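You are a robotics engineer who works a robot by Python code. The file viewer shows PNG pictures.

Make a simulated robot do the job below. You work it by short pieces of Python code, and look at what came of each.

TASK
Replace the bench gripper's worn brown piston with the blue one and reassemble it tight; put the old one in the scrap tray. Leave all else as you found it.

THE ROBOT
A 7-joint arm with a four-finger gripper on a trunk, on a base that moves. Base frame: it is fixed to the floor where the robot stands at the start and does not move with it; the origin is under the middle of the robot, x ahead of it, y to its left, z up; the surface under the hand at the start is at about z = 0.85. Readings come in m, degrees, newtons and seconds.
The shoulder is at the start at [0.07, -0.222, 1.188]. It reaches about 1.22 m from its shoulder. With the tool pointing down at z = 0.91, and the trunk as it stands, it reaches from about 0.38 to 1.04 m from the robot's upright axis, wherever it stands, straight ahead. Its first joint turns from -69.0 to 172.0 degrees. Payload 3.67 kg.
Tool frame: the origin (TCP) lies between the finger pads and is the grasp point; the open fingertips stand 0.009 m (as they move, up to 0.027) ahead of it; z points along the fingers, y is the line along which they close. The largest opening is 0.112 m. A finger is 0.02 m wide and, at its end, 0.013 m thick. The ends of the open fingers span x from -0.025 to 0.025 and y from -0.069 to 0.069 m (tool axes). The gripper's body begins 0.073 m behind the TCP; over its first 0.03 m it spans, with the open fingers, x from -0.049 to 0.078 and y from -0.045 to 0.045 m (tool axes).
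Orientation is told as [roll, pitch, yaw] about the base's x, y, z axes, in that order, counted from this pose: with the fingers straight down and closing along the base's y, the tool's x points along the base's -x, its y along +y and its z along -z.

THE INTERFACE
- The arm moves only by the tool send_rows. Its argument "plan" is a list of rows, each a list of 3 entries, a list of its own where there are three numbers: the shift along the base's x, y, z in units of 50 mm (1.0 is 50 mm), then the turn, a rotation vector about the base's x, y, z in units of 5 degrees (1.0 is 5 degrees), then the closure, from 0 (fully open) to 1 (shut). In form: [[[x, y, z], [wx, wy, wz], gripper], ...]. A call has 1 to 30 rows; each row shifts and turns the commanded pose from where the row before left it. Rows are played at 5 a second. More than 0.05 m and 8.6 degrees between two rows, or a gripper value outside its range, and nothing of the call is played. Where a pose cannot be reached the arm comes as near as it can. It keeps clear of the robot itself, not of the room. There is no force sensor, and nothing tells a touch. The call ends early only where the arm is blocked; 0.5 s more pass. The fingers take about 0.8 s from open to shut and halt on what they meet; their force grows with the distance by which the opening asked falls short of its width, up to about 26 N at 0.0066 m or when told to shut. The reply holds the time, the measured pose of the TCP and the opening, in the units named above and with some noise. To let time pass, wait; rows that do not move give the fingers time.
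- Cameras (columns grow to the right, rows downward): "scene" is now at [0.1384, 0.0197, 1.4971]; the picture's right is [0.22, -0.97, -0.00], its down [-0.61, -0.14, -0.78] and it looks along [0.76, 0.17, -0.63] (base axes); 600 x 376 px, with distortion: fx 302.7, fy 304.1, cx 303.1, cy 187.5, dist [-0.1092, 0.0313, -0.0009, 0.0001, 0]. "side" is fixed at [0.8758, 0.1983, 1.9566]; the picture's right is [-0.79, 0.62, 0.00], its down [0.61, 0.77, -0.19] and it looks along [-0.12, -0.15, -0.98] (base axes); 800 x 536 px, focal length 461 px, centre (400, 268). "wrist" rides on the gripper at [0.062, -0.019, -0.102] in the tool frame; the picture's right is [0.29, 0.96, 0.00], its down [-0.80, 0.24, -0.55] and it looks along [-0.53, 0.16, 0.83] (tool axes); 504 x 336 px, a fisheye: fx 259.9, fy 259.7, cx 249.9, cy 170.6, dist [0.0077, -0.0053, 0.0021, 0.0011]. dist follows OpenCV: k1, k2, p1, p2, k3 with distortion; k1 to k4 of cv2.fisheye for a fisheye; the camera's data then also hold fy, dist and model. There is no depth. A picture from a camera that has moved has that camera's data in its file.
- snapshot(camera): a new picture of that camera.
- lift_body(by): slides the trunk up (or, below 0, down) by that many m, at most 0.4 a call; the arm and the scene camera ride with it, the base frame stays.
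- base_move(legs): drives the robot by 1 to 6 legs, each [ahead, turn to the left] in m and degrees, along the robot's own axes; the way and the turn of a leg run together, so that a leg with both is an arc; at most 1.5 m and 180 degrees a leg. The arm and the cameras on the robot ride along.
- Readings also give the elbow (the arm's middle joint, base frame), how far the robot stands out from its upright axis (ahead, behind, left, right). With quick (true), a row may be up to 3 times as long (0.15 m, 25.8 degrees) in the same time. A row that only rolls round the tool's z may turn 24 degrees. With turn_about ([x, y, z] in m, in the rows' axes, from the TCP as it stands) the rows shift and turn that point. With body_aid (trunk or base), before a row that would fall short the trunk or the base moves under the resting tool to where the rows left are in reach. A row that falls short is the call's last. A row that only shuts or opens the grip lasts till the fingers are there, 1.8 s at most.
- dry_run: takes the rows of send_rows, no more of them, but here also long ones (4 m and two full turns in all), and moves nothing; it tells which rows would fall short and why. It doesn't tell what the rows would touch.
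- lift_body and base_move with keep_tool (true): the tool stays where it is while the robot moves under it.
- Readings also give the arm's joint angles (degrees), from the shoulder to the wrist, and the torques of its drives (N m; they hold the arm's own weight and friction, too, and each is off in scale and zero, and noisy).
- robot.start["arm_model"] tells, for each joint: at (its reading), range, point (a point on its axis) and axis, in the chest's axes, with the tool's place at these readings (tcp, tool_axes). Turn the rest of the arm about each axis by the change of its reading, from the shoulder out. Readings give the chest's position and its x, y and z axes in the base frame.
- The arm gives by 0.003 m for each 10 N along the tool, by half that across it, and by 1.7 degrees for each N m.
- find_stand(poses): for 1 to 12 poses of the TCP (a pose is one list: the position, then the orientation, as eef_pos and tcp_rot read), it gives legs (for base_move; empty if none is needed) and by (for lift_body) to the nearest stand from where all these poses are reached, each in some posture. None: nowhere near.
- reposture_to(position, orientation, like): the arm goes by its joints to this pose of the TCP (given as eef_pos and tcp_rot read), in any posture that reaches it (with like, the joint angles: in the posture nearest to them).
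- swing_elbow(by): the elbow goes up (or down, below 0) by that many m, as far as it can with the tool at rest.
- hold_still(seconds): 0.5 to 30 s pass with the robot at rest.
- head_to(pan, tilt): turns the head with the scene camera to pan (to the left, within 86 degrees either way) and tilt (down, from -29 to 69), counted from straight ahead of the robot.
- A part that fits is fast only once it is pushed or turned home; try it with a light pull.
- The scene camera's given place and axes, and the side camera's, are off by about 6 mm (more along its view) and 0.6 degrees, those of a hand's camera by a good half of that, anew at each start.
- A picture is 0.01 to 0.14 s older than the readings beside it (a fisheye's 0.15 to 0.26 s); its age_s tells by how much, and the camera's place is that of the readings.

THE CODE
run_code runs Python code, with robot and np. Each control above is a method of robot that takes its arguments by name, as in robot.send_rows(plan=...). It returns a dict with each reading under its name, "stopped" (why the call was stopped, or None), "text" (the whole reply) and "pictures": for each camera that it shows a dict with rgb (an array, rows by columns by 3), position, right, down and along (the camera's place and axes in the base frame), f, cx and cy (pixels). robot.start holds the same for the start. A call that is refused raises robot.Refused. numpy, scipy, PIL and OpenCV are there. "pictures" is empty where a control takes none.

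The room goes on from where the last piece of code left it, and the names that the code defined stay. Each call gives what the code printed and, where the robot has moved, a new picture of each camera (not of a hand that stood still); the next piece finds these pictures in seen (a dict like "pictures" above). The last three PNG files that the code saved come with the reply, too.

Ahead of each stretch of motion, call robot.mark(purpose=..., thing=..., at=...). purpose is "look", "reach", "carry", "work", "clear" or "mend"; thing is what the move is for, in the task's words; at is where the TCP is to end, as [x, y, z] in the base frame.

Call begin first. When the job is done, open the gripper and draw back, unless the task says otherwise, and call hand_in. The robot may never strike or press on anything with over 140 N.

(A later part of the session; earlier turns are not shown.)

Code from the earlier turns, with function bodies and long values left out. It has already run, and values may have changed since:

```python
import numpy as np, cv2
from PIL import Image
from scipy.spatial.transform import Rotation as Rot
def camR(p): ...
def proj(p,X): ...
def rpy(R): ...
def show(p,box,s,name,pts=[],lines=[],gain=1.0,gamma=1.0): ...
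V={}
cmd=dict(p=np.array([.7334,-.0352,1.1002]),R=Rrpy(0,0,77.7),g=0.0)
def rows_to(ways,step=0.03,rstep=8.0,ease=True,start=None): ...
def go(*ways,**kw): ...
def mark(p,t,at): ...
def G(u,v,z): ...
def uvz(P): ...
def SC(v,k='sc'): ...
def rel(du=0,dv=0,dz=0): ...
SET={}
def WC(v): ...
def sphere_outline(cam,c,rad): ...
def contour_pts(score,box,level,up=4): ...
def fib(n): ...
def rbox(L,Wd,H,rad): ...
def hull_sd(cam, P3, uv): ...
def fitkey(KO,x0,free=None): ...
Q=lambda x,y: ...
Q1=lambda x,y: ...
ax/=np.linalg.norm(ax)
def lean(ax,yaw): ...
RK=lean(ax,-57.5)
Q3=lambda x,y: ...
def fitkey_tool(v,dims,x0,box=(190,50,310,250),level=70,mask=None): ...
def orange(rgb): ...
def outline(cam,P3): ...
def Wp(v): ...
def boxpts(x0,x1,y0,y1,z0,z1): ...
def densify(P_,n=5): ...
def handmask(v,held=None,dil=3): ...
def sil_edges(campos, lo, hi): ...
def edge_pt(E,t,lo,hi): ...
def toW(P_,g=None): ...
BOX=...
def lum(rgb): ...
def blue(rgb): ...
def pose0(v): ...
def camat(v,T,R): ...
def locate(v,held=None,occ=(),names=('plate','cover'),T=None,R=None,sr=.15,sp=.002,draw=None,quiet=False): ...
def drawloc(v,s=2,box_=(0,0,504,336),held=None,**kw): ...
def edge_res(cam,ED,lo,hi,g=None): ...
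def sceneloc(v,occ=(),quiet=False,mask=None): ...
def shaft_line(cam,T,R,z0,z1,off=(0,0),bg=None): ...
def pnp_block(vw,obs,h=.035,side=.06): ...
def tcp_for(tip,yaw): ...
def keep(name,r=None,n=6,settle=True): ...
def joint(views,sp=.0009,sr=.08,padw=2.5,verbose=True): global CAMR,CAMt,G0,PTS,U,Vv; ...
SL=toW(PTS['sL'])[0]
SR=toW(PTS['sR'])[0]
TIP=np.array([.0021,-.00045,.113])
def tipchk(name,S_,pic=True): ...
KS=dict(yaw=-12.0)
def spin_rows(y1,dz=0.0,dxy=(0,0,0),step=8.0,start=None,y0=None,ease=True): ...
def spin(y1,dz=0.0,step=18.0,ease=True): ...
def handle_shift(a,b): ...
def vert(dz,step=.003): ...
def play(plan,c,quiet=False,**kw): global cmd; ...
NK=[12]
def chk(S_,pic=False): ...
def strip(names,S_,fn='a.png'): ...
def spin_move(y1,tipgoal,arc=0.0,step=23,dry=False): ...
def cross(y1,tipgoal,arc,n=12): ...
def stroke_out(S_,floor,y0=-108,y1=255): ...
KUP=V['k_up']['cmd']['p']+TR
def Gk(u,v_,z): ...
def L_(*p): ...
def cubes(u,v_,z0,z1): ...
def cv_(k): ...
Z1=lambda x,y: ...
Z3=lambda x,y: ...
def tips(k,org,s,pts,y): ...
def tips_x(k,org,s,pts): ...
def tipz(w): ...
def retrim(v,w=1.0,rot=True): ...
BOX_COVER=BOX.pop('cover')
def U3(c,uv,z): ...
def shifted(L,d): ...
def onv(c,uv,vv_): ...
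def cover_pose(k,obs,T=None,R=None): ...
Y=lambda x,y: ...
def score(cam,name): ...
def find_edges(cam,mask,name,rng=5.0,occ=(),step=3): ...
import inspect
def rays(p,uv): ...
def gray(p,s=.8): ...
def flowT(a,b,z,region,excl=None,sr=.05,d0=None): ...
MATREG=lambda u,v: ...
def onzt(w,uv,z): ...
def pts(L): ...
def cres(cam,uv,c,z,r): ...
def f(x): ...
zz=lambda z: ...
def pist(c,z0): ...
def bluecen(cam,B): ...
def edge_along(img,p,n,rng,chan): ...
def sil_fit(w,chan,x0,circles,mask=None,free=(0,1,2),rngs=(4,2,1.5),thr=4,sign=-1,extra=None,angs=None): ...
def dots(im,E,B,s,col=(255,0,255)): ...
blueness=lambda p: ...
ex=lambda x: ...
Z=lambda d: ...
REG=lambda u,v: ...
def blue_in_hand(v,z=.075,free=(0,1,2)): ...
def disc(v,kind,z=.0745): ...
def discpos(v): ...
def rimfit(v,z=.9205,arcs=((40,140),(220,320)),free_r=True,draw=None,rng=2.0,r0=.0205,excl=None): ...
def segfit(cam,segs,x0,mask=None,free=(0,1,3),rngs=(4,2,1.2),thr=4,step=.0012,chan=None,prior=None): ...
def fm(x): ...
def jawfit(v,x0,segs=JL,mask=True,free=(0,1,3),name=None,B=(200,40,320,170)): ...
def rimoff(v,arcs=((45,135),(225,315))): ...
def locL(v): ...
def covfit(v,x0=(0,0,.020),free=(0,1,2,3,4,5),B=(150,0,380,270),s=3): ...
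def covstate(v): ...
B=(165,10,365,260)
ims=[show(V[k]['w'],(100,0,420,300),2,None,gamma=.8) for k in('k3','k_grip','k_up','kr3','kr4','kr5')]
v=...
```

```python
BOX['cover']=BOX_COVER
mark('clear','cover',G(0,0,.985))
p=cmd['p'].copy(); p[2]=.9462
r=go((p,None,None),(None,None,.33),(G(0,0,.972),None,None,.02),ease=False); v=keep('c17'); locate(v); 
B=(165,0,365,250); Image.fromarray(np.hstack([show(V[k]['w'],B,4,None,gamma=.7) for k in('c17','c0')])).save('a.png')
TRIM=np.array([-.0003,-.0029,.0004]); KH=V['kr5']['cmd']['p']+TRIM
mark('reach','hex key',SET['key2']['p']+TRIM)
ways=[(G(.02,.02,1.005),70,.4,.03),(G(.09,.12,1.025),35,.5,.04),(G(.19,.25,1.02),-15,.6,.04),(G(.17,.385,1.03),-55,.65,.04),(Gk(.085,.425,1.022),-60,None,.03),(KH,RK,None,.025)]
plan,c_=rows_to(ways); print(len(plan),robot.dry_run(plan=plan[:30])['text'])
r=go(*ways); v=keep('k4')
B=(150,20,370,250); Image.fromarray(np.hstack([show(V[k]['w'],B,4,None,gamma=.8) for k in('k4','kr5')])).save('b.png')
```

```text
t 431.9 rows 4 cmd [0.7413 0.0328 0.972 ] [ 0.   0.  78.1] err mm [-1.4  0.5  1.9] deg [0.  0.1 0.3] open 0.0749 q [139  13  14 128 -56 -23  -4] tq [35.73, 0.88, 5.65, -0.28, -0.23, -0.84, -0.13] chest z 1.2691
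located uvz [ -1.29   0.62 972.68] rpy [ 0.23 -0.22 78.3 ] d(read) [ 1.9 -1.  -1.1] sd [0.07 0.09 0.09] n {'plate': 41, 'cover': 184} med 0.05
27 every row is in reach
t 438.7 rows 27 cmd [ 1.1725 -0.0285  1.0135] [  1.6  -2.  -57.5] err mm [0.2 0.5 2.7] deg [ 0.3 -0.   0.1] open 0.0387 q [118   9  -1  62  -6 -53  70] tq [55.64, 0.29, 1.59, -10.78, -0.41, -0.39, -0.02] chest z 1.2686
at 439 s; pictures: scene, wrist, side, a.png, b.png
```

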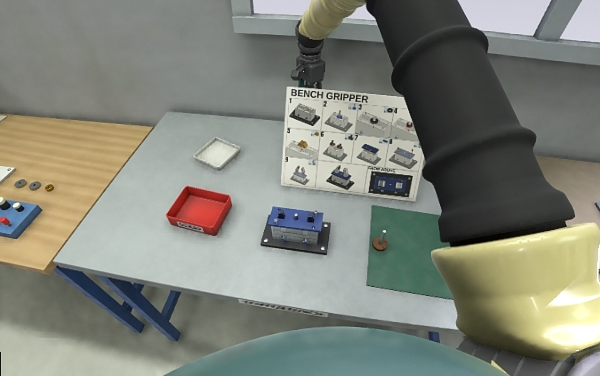

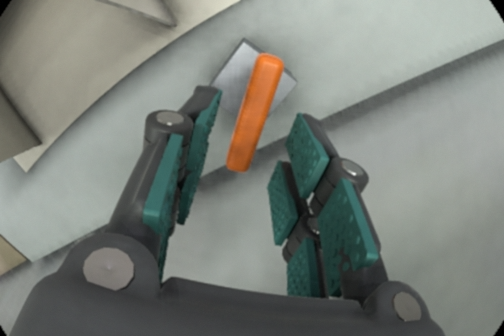

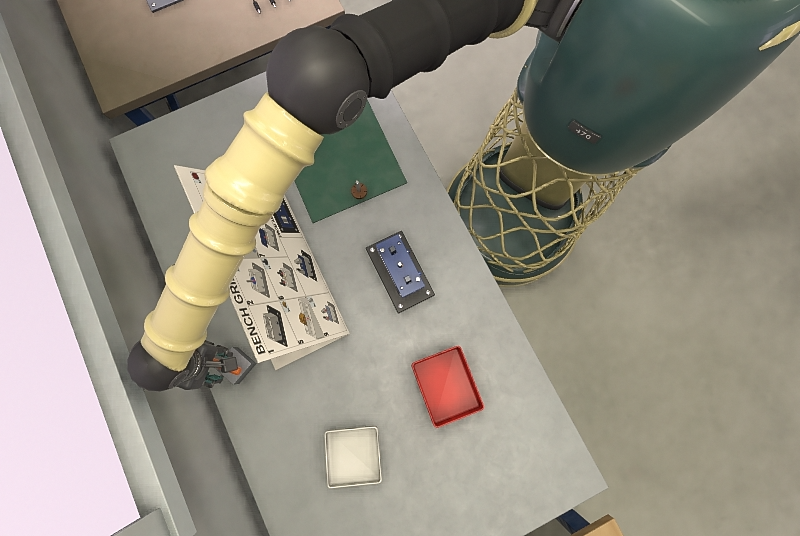

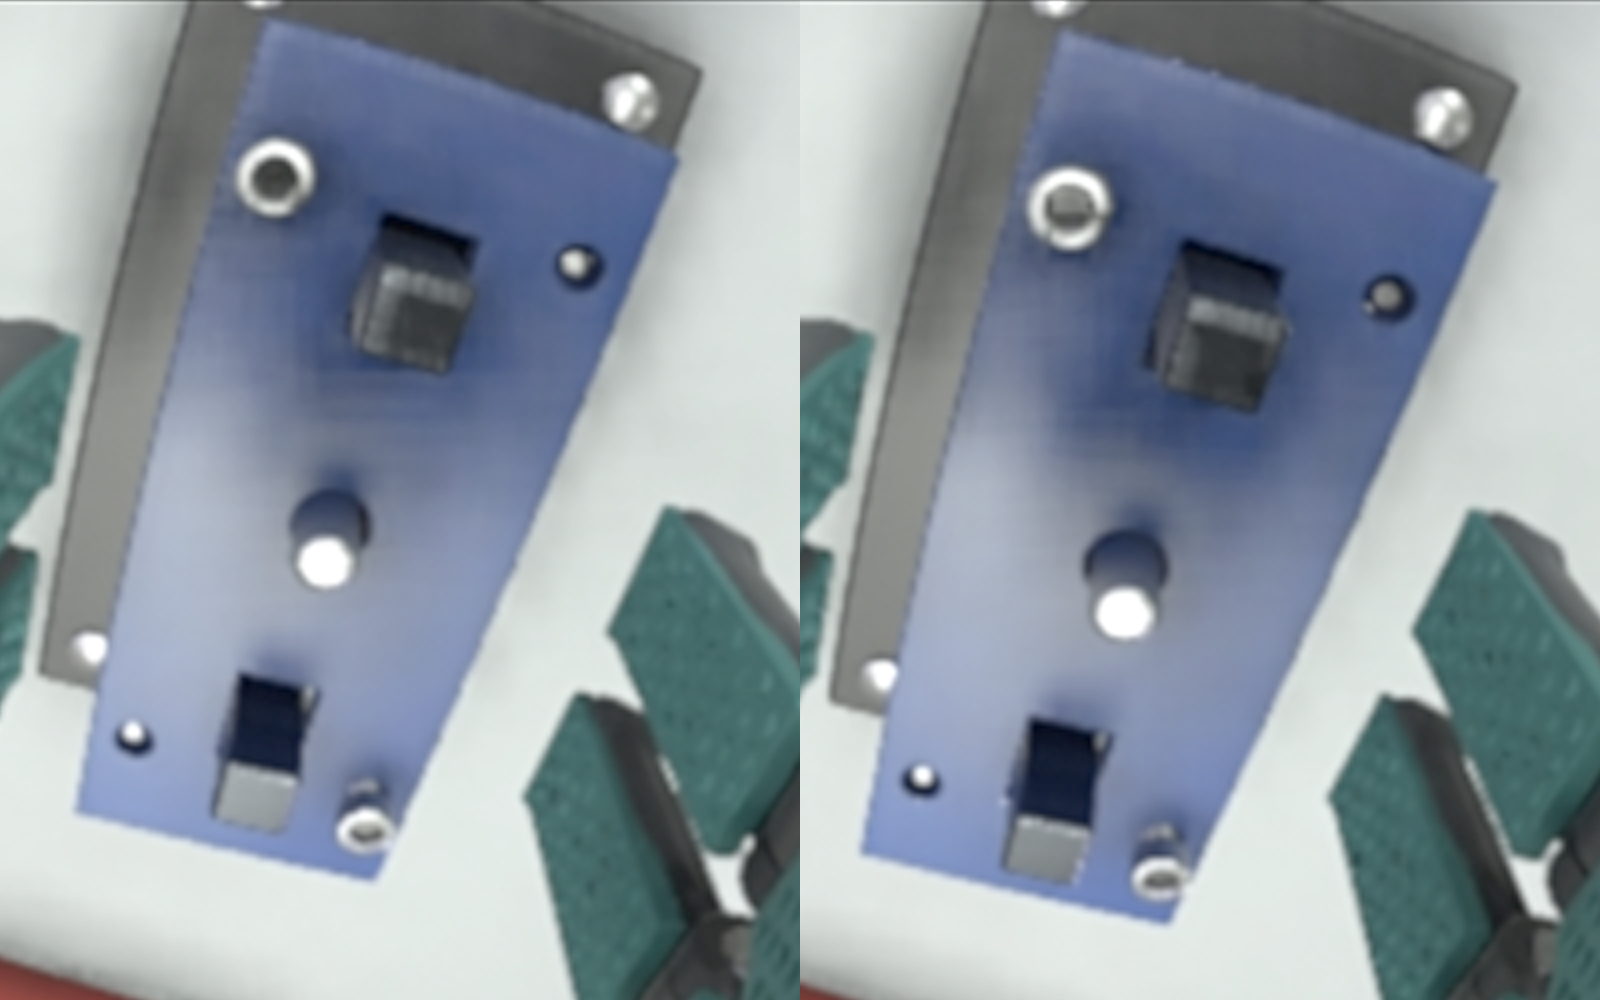

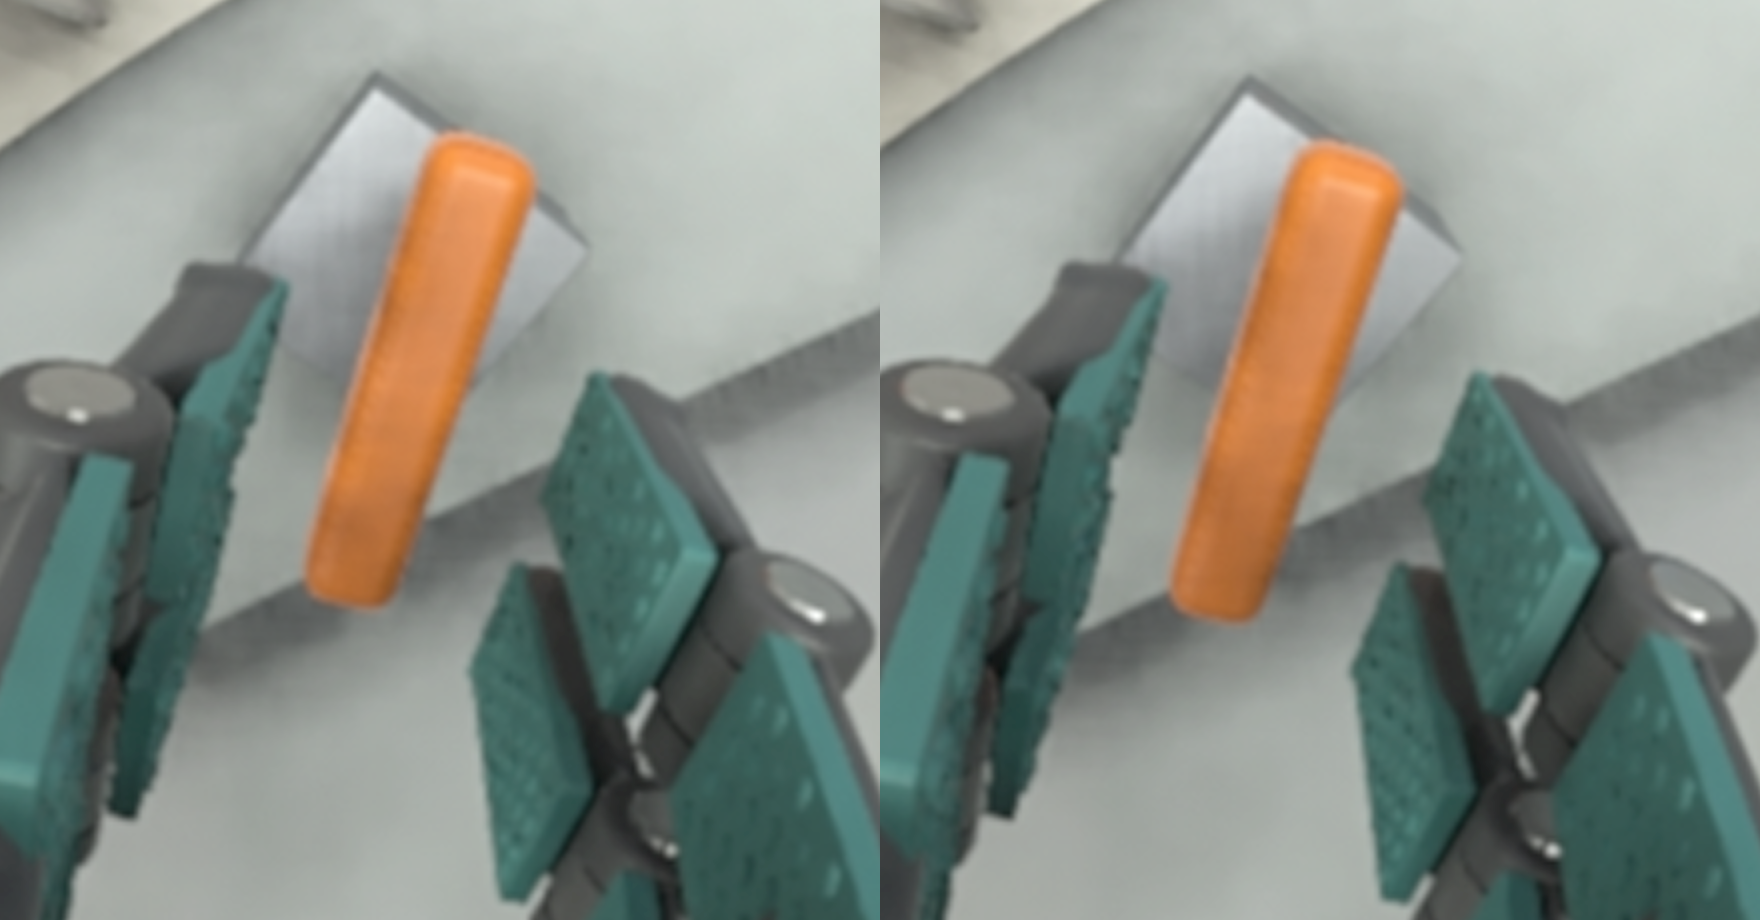

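```python
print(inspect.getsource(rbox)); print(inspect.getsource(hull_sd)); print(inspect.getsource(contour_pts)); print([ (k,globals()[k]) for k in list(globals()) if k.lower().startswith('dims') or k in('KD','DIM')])
KD=(.076,.016,.019,.004)
XK={}
for k,z0 in[('k3',.012),('k_grip',.005),('ks1',.005),('ks44',.005),('kr3',.005),('kr4',.005),('kr5',.055),('k4',.056)]:
    print(k,end=' ')
    try: XK[k]=fitkey_tool(V[k],KD,[0,0,z0,0,0,0],box=(190,40,320,250))
    except Exception as e: print(e)
```

```text
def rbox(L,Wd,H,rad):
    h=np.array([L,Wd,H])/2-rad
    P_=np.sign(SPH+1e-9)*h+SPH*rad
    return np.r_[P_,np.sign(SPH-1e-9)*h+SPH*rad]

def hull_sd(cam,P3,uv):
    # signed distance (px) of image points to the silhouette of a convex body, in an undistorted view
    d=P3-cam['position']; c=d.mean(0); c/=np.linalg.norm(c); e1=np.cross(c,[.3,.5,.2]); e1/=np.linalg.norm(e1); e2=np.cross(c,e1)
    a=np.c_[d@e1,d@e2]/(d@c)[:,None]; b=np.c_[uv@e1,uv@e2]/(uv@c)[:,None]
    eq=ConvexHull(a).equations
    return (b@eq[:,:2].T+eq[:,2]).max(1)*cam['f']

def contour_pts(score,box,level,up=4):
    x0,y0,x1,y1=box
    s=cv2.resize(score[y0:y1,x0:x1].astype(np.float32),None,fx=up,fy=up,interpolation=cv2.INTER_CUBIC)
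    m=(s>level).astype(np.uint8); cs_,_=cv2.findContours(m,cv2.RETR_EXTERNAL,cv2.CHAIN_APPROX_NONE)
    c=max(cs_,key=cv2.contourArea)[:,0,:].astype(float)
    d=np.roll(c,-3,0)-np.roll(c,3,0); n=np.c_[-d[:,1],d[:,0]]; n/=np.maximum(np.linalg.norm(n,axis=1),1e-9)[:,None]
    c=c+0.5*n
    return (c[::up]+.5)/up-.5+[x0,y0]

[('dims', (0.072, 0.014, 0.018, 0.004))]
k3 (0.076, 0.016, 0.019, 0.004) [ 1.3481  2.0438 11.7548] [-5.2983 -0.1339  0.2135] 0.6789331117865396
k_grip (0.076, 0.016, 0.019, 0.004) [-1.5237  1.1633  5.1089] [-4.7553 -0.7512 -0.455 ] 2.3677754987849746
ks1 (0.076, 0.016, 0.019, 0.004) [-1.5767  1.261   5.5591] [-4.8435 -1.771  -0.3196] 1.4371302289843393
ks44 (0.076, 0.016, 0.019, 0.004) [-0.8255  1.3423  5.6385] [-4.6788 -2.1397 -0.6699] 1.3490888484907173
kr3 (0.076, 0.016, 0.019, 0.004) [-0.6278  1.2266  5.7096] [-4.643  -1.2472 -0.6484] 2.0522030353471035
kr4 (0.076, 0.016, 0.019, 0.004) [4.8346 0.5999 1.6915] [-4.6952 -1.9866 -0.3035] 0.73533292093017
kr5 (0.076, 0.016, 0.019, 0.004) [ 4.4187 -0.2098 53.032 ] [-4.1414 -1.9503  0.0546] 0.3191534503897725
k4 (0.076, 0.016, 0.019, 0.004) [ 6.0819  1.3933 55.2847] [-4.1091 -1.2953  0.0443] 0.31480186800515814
at 439 s; pictures: none, as the robot has not moved
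```

```python
x=XK['k4']; Hc=cmd['p']+cmd['R']@x[:3]
RK2=cmd['R']@Rot.from_rotvec([0,-1.7,0],degrees=True).as_matrix(); ax2=-RK2[:,2]; print(rpy(RK2),ax2)
PG=Hc-RK2@np.array([0,.0011,.0053]); print(PG)
r=go((PG+ax2*.03,RK2,None,.012),(PG,None,.72,.012),ease=False); v=keep('k5')
XK['k5']=fitkey_tool(v,KD,[0,0,.005,0,0,0],box=(190,40,320,250))
B=(170,40,350,260); Image.fromarray(np.hstack([show(V[k]['w'],B,4,None,gamma=.8) for k in('k5','kr3')])).save('b.png')
```

```text
[  1.6489  -3.6979 -57.5777] [-0.0589  0.039   0.9975]
[ 1.1716 -0.0238  0.9634]
t 440.8 rows 5 cmd [ 1.1716 -0.0238  0.9634] [  1.6  -3.7 -57.6] err mm [1.1 0.3 2.1] deg [0.1 0.  0.2] open 0.0313 q [115   8  -2  62  -6 -50  70] tq [55.83, 0.27, -1.38, -9.48, -0.34, -0.47, -0.05] chest z 1.2686
(0.076, 0.016, 0.019, 0.004) [1.0211 1.2409 4.8456] [-4.9966 -1.3847 -0.1261] 0.8318839948945077
at 441 s; pictures: scene, wrist, side, b.png
```

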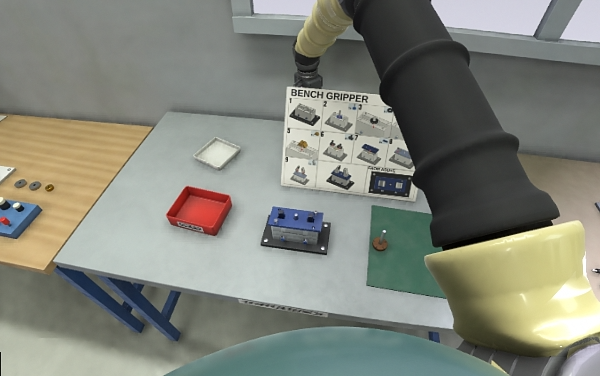

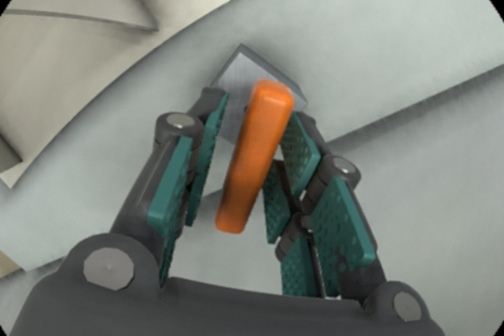

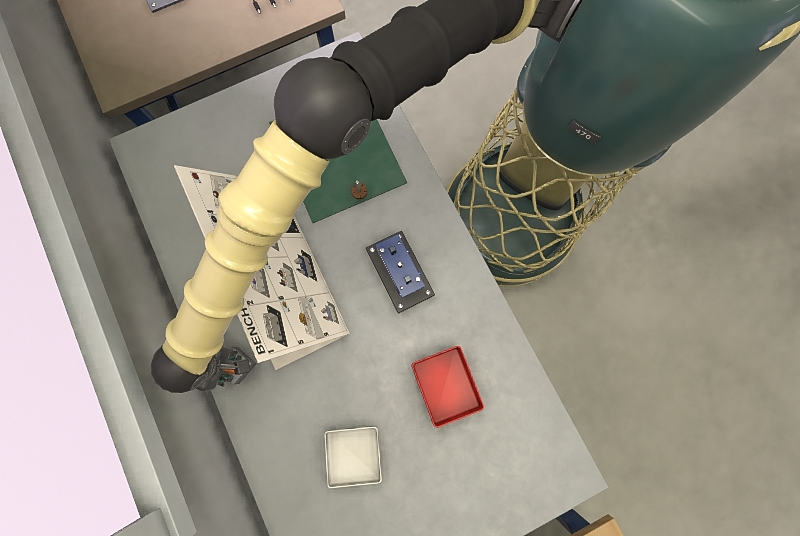

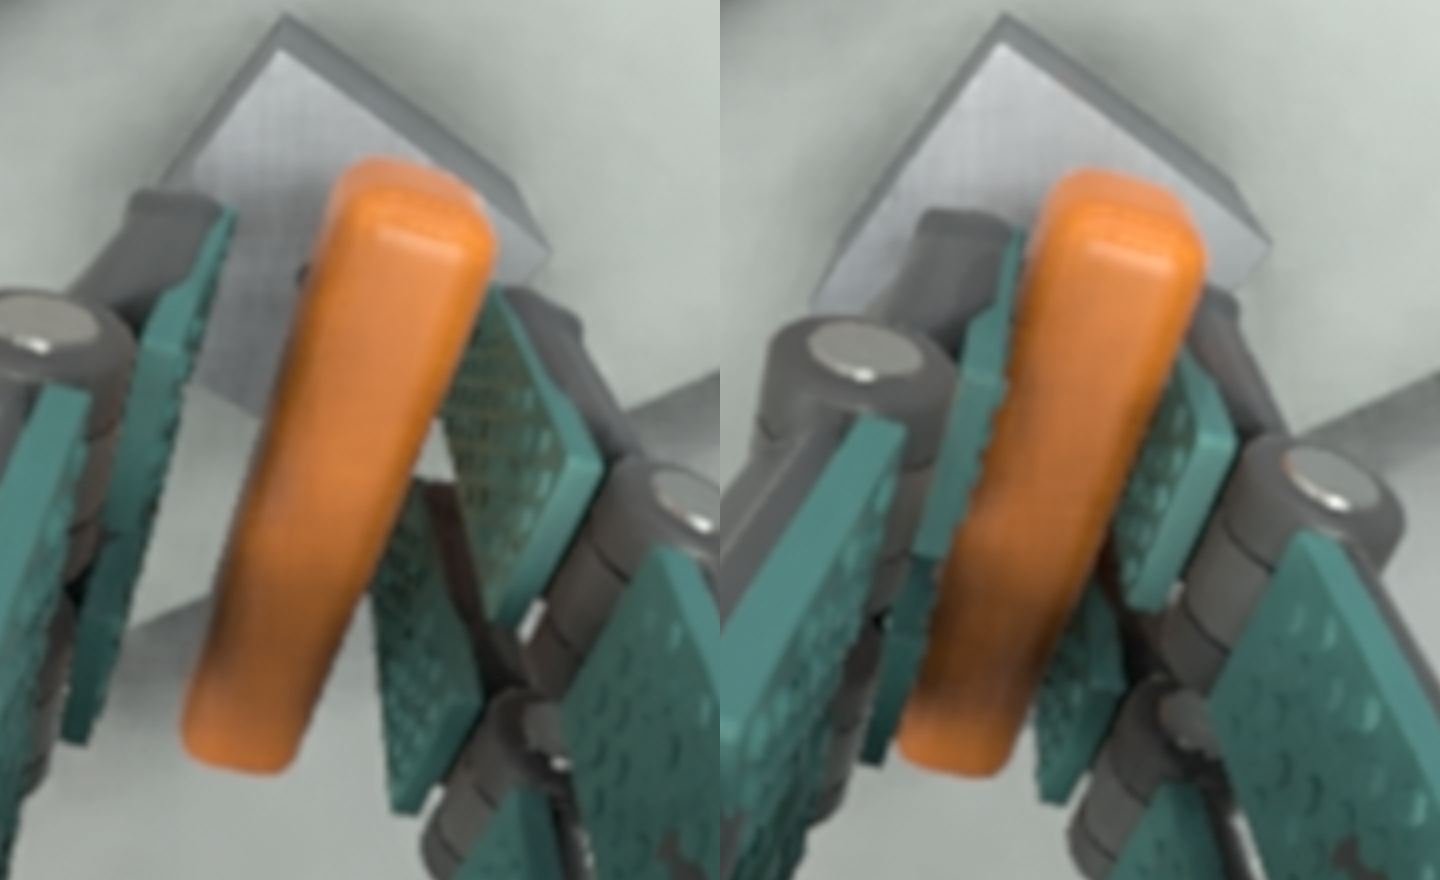

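```python
PG2=cmd['p']+cmd['R']@np.array([.0006,.0001,-.0003])
r=go((PG2,None,.80),(None,None,1.0),ease=False); v=keep('k6'); print(v['r']['opening'])
SET['key3']=dict(cmd)
mark('carry','hex key',tcp_for(SL+[0,0,.008],251))
r=go((PG2+ax2*.048,None,None,.012)); v=keep('k7')
XK['k7']=fitkey_tool(v,KD,[0,0,.005,0,0,0],box=(190,40,320,250))
B=(170,40,350,260); Image.fromarray(np.hstack([show(V[k]['w'],B,4,None,gamma=.8) for k in('k7','kr1')])).save('b.png')
B=(232,76,268,112); Image.fromarray(np.hstack([show(V[k]['w'],B,14,None,gamma=.7) for k in('k7','kr1','k_up')])).save('a.png')
```

```text
t 442.3 rows 2 cmd [ 1.1713 -0.0232  0.9636] [  1.6  -3.7 -57.6] err mm [ 1.  -0.9  2.9] deg [0.1 0.1 0.2] open 0.0158 q [115   8  -2  62  -6 -50  70] tq [58.34, 2.51, -0.43, -9.56, -0.53, -0.38, -0.11] chest z 1.2686
0.0158
t 444.5 rows 6 cmd [ 1.1685 -0.0213  1.0115] [  1.6  -3.7 -57.6] err mm [0.8 0.5 2.5] deg [ 0.2 -0.1  0.2] open 0.0158 q [118   8  -2  63  -5 -52  70] tq [56.28, 0.35, 1.44, -8.5, -0.48, -0.59, -0.15] chest z 1.2678
(0.076, 0.016, 0.019, 0.004) [0.0237 1.1349 6.6631] [-4.4921 -2.2863 -0.7251] 2.005394051435928
at 445 s; pictures: scene, wrist, side, b.png, a.png
```

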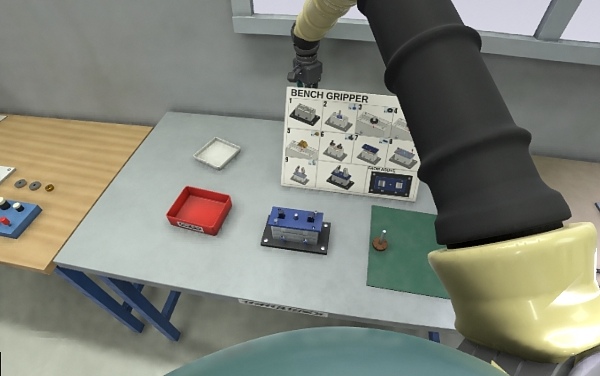

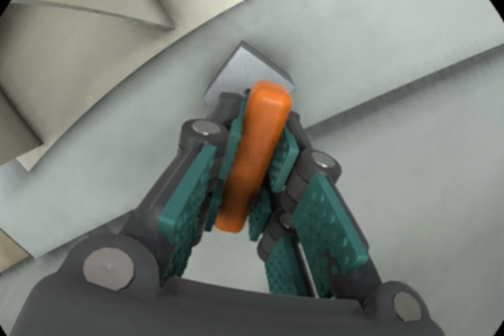

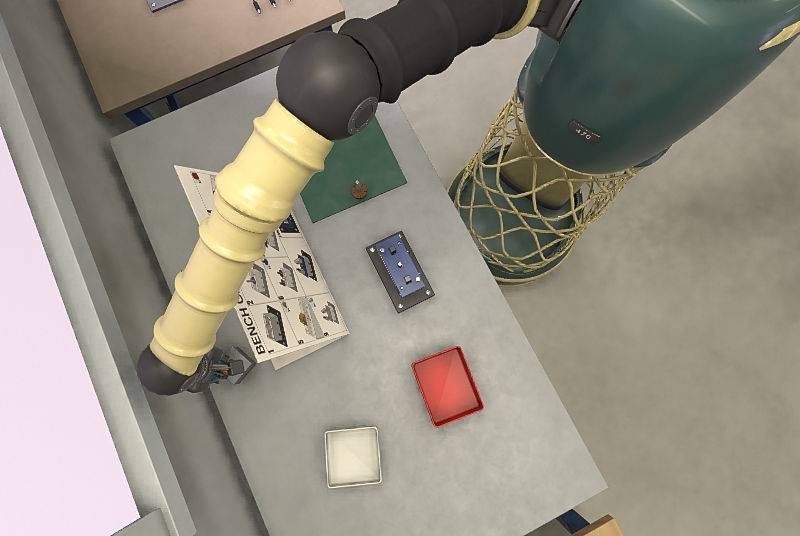

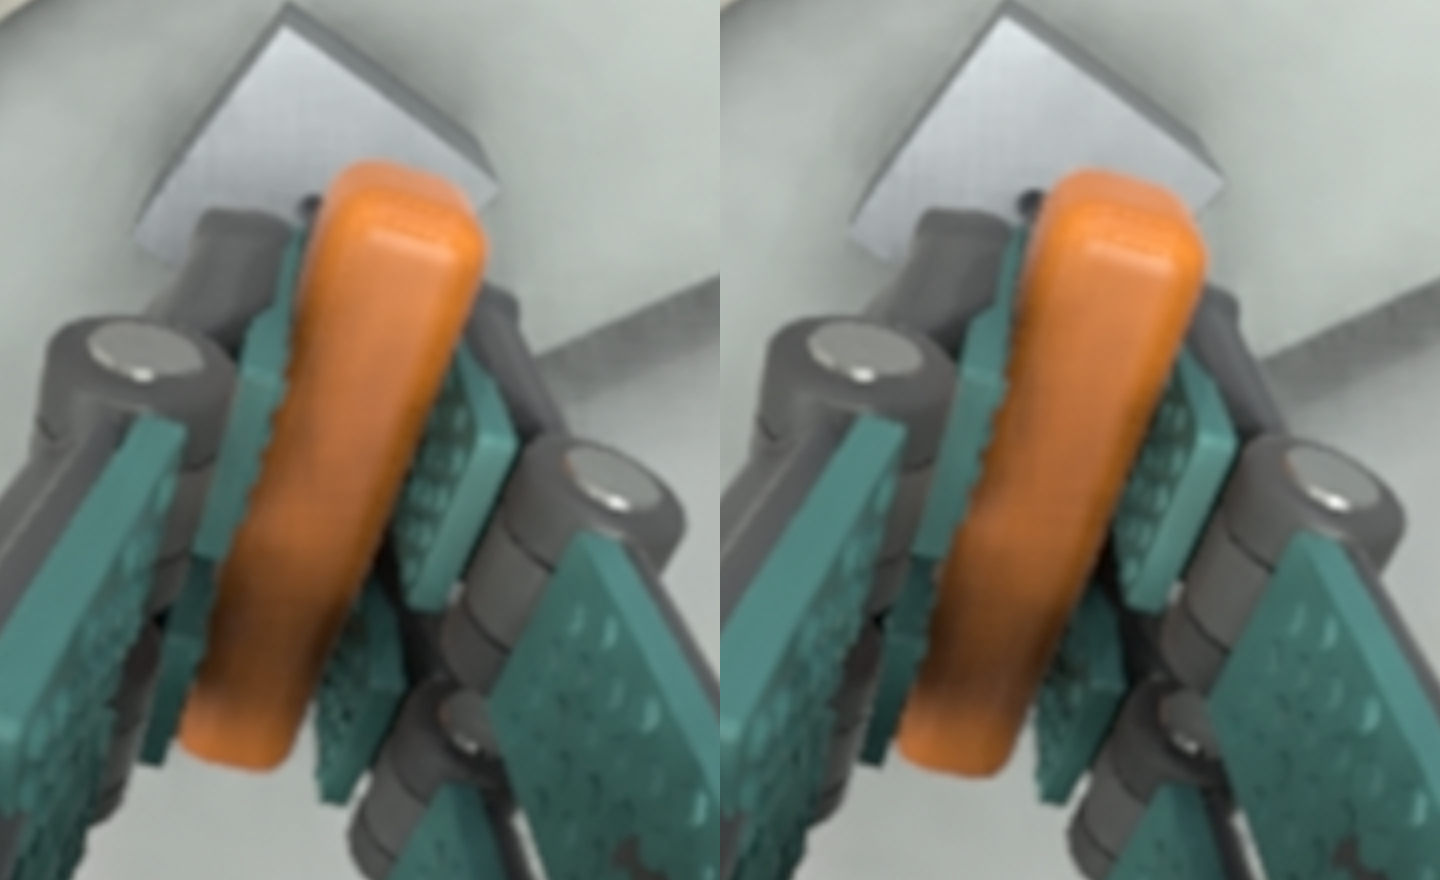

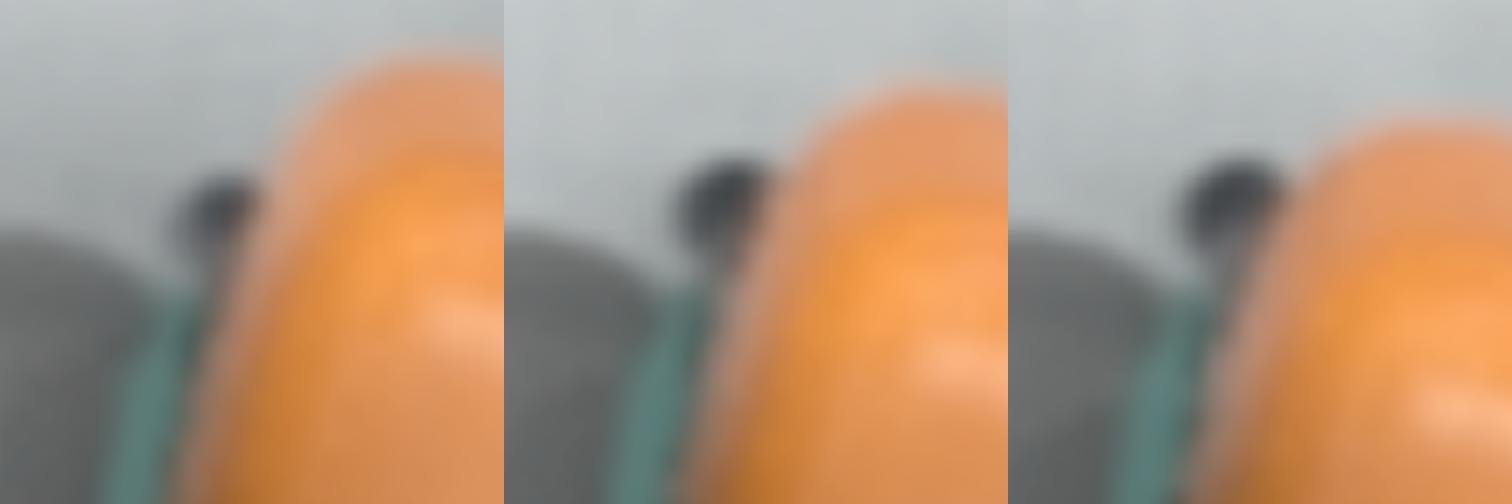

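```python
TIP_OLD=TIP.copy(); TIP=np.array([.0012,-.0004,.1138])
hov=SL+np.array([0,0,.014])
ways=[(Gk(.085,.425,1.03),-60,None,.025),(G(.17,.385,1.04),-55,None,.035),(G(.195,.25,1.055),-10,None,.035),(G(.15,.11,1.075),55,None,.035),(G(.085,.0,1.078),120,None,.03),(tcp_for(hov,161),161,None,.02)]
plan,c_=rows_to(ways,rstep=8.4); print(len(plan),robot.dry_run(plan=plan[:30])['text'])
r=go(*ways,rstep=8.4); KS['yaw']=161
v,d=chk(SL); KA='ks%d'%NK[0]
def shaftres(k,tip,S_=None,draw=False):
    v=V[k]; cam=sceneloc(v,quiet=True,mask=None); T,R=v['T'],v['R']
    o=shaft_line(cam,T,R,.045,.100,off=tip[:2]); o=o[(o[:,2]>.25)]
    out=[]
    for xx,row,wd in o:
        zs=np.linspace(.02,.12,101); P=T+np.c_[np.outer(np.ones(101),tip[:2]),zs]@R.T; uv=proj(cam,P)
        z=np.interp(row,uv[:,1],zs); xp=np.interp(row,uv[:,1],uv[:,0]); dist=np.linalg.norm(P[50]-cam['position'])
        out.append((z,(xx-xp)*dist/cam['f']))
    out=np.array(out); e=R.T@camR(cam)[:,0]
    print(k,'yaw',round(rpy(R)[2]),'right in tool',np.round(e,2),'res mm by depth',[(int(a*1e3),round(b*1e3,1)) for a,b in out[::2]],'med',round(float(np.median(out[:,1]))*1e3,2))
    return out,e,cam
o=shaftres(KA,TIP)
for k in('ks6','ks19','ks20','ks23','ks43','ks1'): shaftres(k,TIP_OLD)
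strip([KA,'ks6','ks23'],SL)
```

```text
35 every row is in reach
t 453.4 rows 35 cmd [0.7293 0.0839 1.0614] [  0.   0. 161.] err mm [ 0.5 -0.3  1.5] deg [ 0.1 -0.1 -0.1] open 0.0158 q [137  29  36 127 -66 -49 -74] tq [35.14, -1.24, 11.58, -1.4, -0.26, -0.6, 0.12] chest z 1.2683
  ks46 yaw 161 tip [-1.03  2.77 15.25] T-cmd [-1.    4.15  1.26] dyaw -0.25 open 0.0158 tq7 -0.16 q7 -74.2 {'plate': 77, 'cover': 93}
ks46 yaw 161 right in tool [0.29 0.96 0.  ] res mm by depth [(48, np.float64(2.5)), (55, np.float64(6.7)), (62, np.float64(1.7)), (69, np.float64(1.1)), (77, np.float64(0.9)), (85, np.float64(1.2)), (92, np.float64(1.0))] med 1.16
ks6 yaw 128 right in tool [0.76 0.65 0.  ] res mm by depth [(46, np.float64(1.8)), (54, np.float64(-3.8)), (61, np.float64(0.9)), (69, np.float64(0.2)), (77, np.float64(1.3)), (85, np.float64(12.1)), (93, np.float64(11.3))] med 1.03
ks19 yaw -105 right in tool [-0.98  0.22 -0.  ] res mm by depth [(46, np.float64(5.8)), (53, np.float64(2.4)), (61, np.float64(1.7)), (68, np.float64(1.6)), (76, np.float64(2.0)), (84, np.float64(2.3)), (92, np.float64(1.7))] med 2.12
ks20 yaw -108 right in tool [-0.97  0.26  0.  ] res mm by depth [(46, np.float64(4.9)), (53, np.float64(2.9)), (61, np.float64(2.1)), (69, np.float64(2.3)), (76, np.float64(2.3)), (84, np.float64(2.1)), (92, np.float64(1.4))] med 2.35
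ks23 yaw -105 right in tool [-0.98  0.21  0.01] res mm by depth [(46, np.float64(8.1)), (53, np.float64(2.1)), (61, np.float64(1.6)), (68, np.float64(1.6)), (76, np.float64(0.7)), (84, np.float64(1.9)), (92, np.float64(1.8))] med 1.8
ks43 yaw 70 right in tool [ 0.96 -0.29  0.  ] res mm by depth [(45, np.float64(1.5)), (52, np.float64(-0.6)), (59, np.float64(-0.3)), (67, np.float64(-0.2)), (75, np.float64(-0.1)), (82, np.float64(-0.1)), (90, np.float64(-0.1)), (98, np.float64(-0.2))] med -0.16
ks1 yaw -14 right in tool [-0.2  -0.98  0.  ] res mm by depth [(46, np.float64(4.4)), (53, np.float64(4.2)), (61, np.float64(2.1)), (69, np.float64(2.0)), (76, np.float64(2.3)), (84, np.float64(2.3)), (92, np.float64(1.5))] med 2.33
at 454 s; pictures: scene, wrist, side, a.png
```

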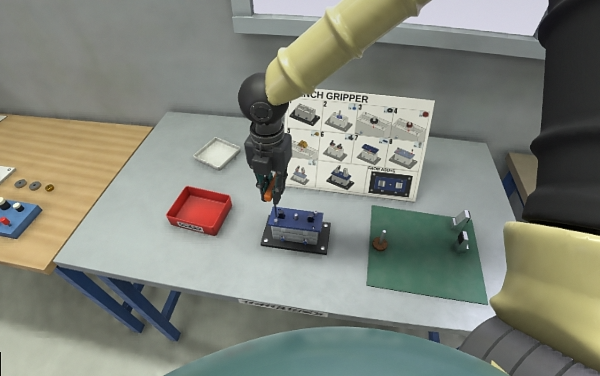

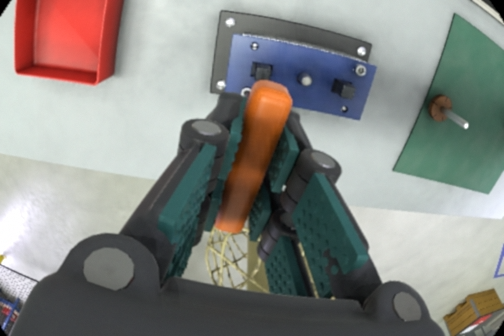

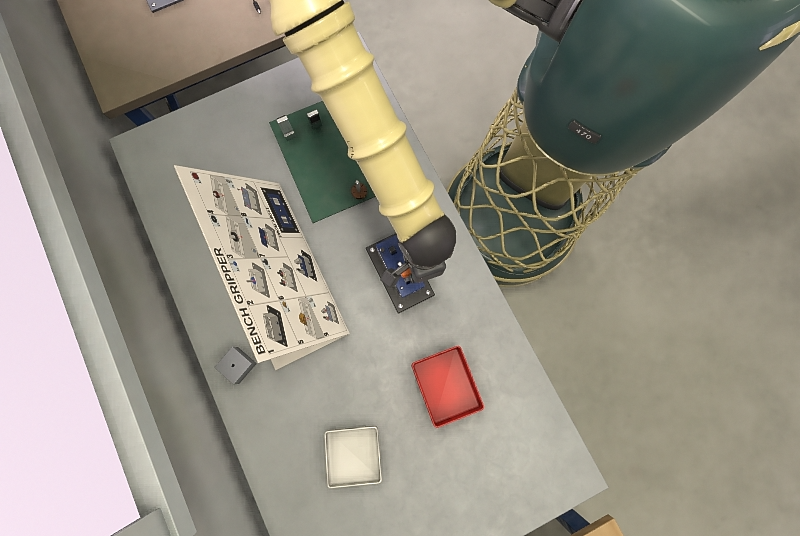

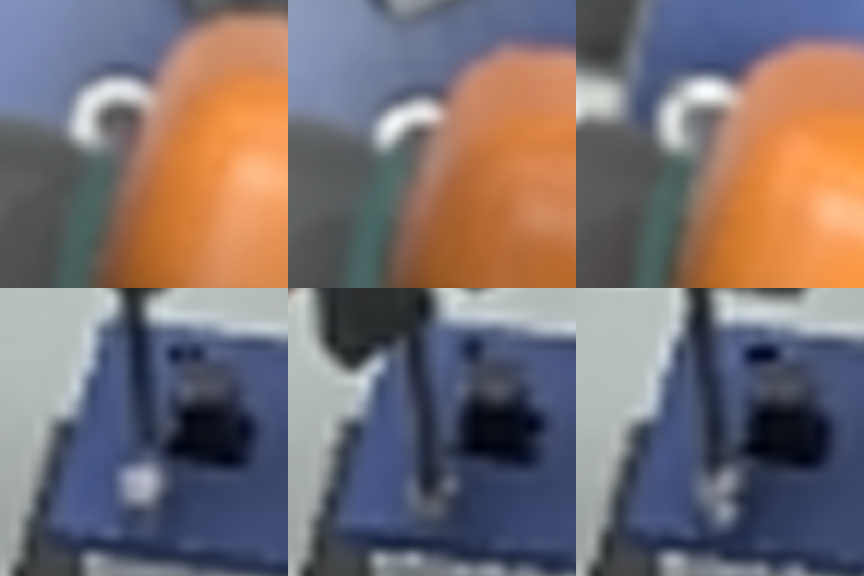

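```python
retrim(v)
r=cross(251,SL+np.array([0,0,.0075]),0.0,n=4)
v,d=chk(SL); KB='ks%d'%NK[0]
o=shaftres(KB,TIP)
def strip2(names,S_,fn='a.png',dz=.004):
    cols=[]
    for k in names:
        v=V[k]; cam=camat(v,v['T'],v['R']); c_=SC(v); s_=np.round(proj(c_,S_)[0]).astype(int)
        cols.append(np.vstack([show(cam,(234,80,262,108),16,None,gamma=.8),show(c_,(s_[0]-8,s_[1]-12,s_[0]+8,s_[1]+4),28,None)]))
    Image.fromarray(np.hstack(cols)).save(fn)
strip2([KB,'ks23','ks19','ks22'],SL)
```

```text
trim [ 3.86 -1.82  1.26] [ 0.09  0.48 -0.17]
t 455.9 rows 8 cmd [0.7308 0.0835 1.0549] [   0.1   -0.5 -109.2] err mm [-2.6  2.8  1.3] deg [ 0.4 -0.2  0.1] open 0.0158 q [ 128   36   46  127  -74  -58 -159] tq [36.71, -3.19, 14.56, -0.48, -0.24, -0.57, 0.01] chest z 1.2686
  ks47 yaw 251 tip [ 2.05 -3.5   8.26] T-cmd [ 1.46 -2.89  0.76] dyaw -0.02 open 0.0158 tq7 -0.09 q7 -159.0 {'plate': 46, 'cover': 21}
ks47 yaw -109 right in tool [-0.96  0.29  0.01] res mm by depth [(47, np.float64(3.2)), (55, np.float64(1.6)), (62, np.float64(2.2)), (70, np.float64(1.9)), (78, np.float64(1.1)), (85, np.float64(1.9)), (93, np.float64(1.8))] med 1.82
at 456 s; pictures: scene, wrist, side, a.png
```

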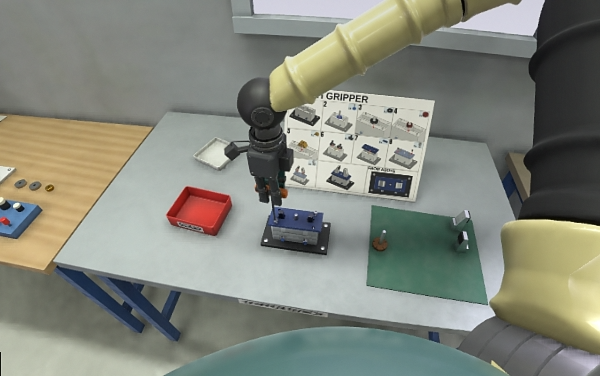

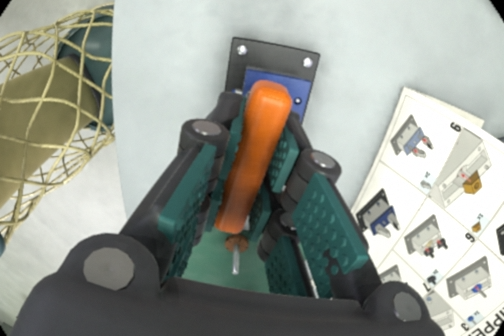

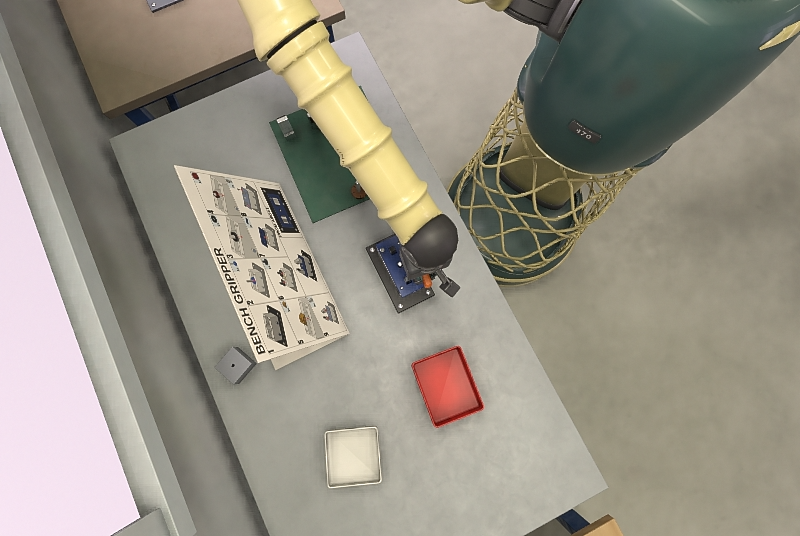

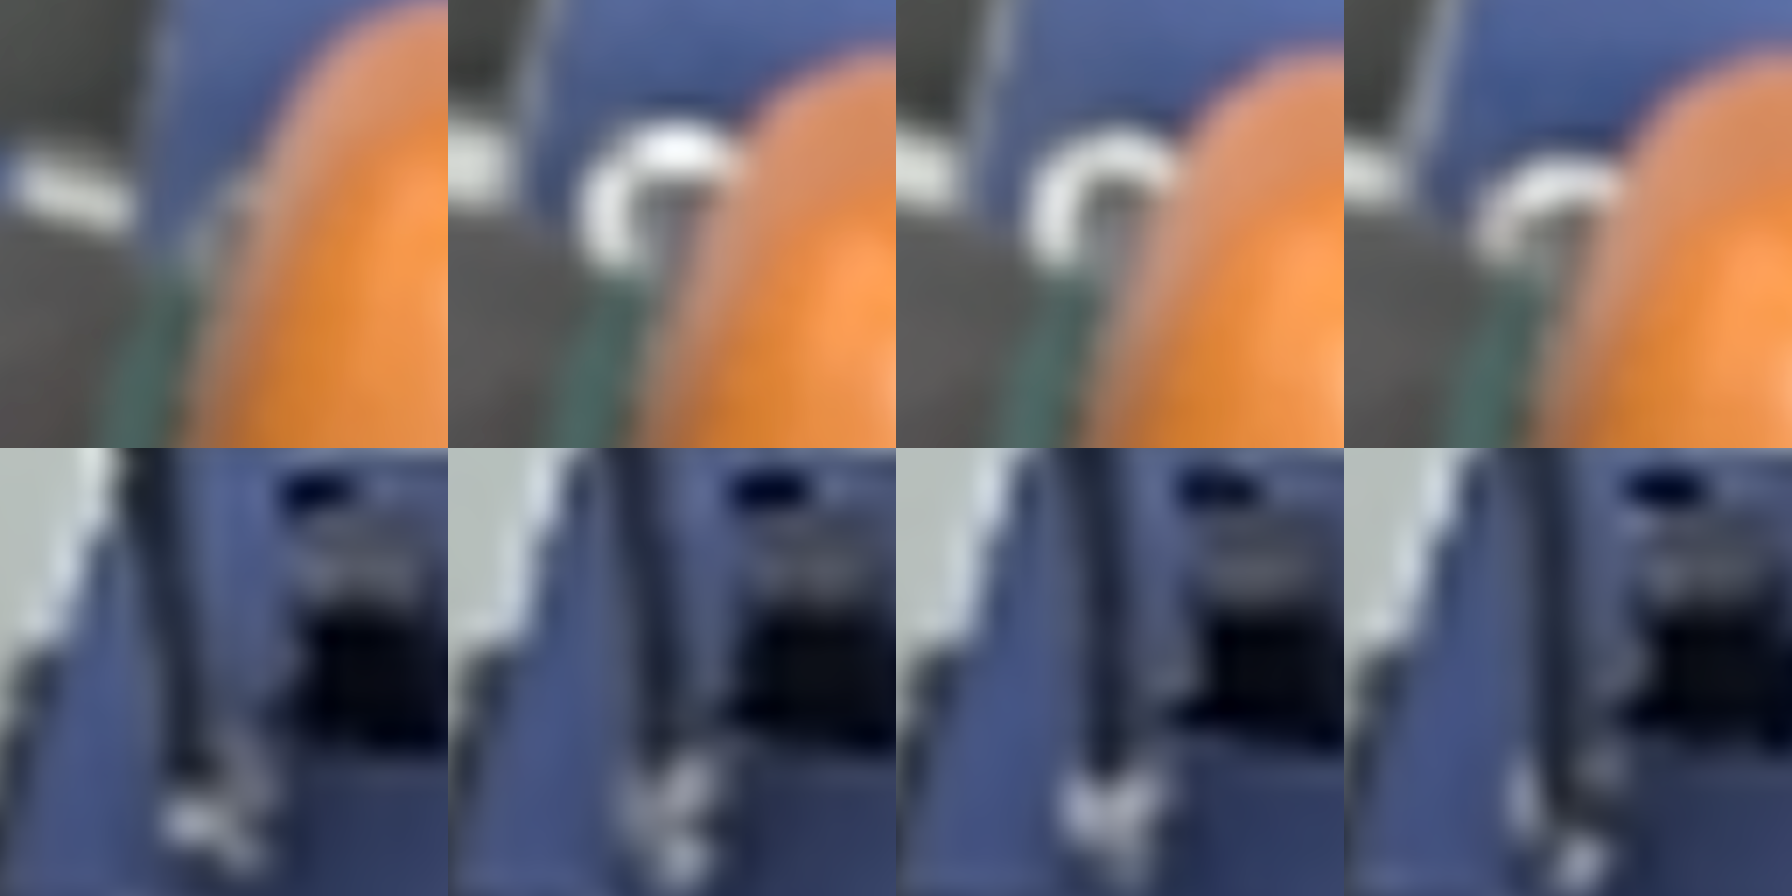

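```python
print(np.round(rpy(v['R']),2),v['r']['tcp_rot'],np.round(rpy(cmd['R']),2))
cmd['R']=Rot.from_rotvec(-np.radians([.09,.48,-.17])).as_matrix()@cmd['R']; retrim(v,rot=False)
TIP=np.array([.0006,-.0004,.1138])
r=go((tcp_for(SL+[0,0,.007],251),251,None,.003),ease=False)
v,d=chk(SL); KB='ks%d'%NK[0]; o=shaftres(KB,TIP); print(np.round(rpy(v['R']),2),v['r']['tcp_rot'])
strip2([KB,'ks23','ks19','ks22'],SL)
```

```text
[  -0.27   -0.22 -109.02] [0.1, 0.1, -109.0] [   0.07   -0.48 -109.17]
trim [-2.53  2.02  0.76] [ 0.  0. -0.]
t 457.2 rows 2 cmd [0.7308 0.0831 1.0544] [   0.    0. -109.] err mm [-0.6  0.3  0.2] deg [0.6 0.5 0. ] open 0.0158 q [ 128   37   46  127  -74  -58 -160] tq [36.09, -2.36, 14.7, -0.02, -0.45, -0.75, -0.16] chest z 1.2686
  ks48 yaw 251 tip [ 0.66 -1.26  7.08] T-cmd [0.19 0.6  0.06] dyaw -0.02 open 0.0158 tq7 -0.07 q7 -159.8 {'plate': 45, 'cover': 21}
ks48 yaw -109 right in tool [-0.96  0.29 -0.  ] res mm by depth [(46, np.float64(8.3)), (53, np.float64(1.3)), (60, np.float64(0.5)), (68, np.float64(0.7)), (75, np.float64(0.7)), (83, np.float64(0.4)), (91, np.float64(0.6)), (99, np.float64(0.4))] med 0.63
[  -0.96    0.11 -109.02] [-0.7, 0.4, -109.0]
at 458 s; pictures: scene, wrist, side, a.png
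```

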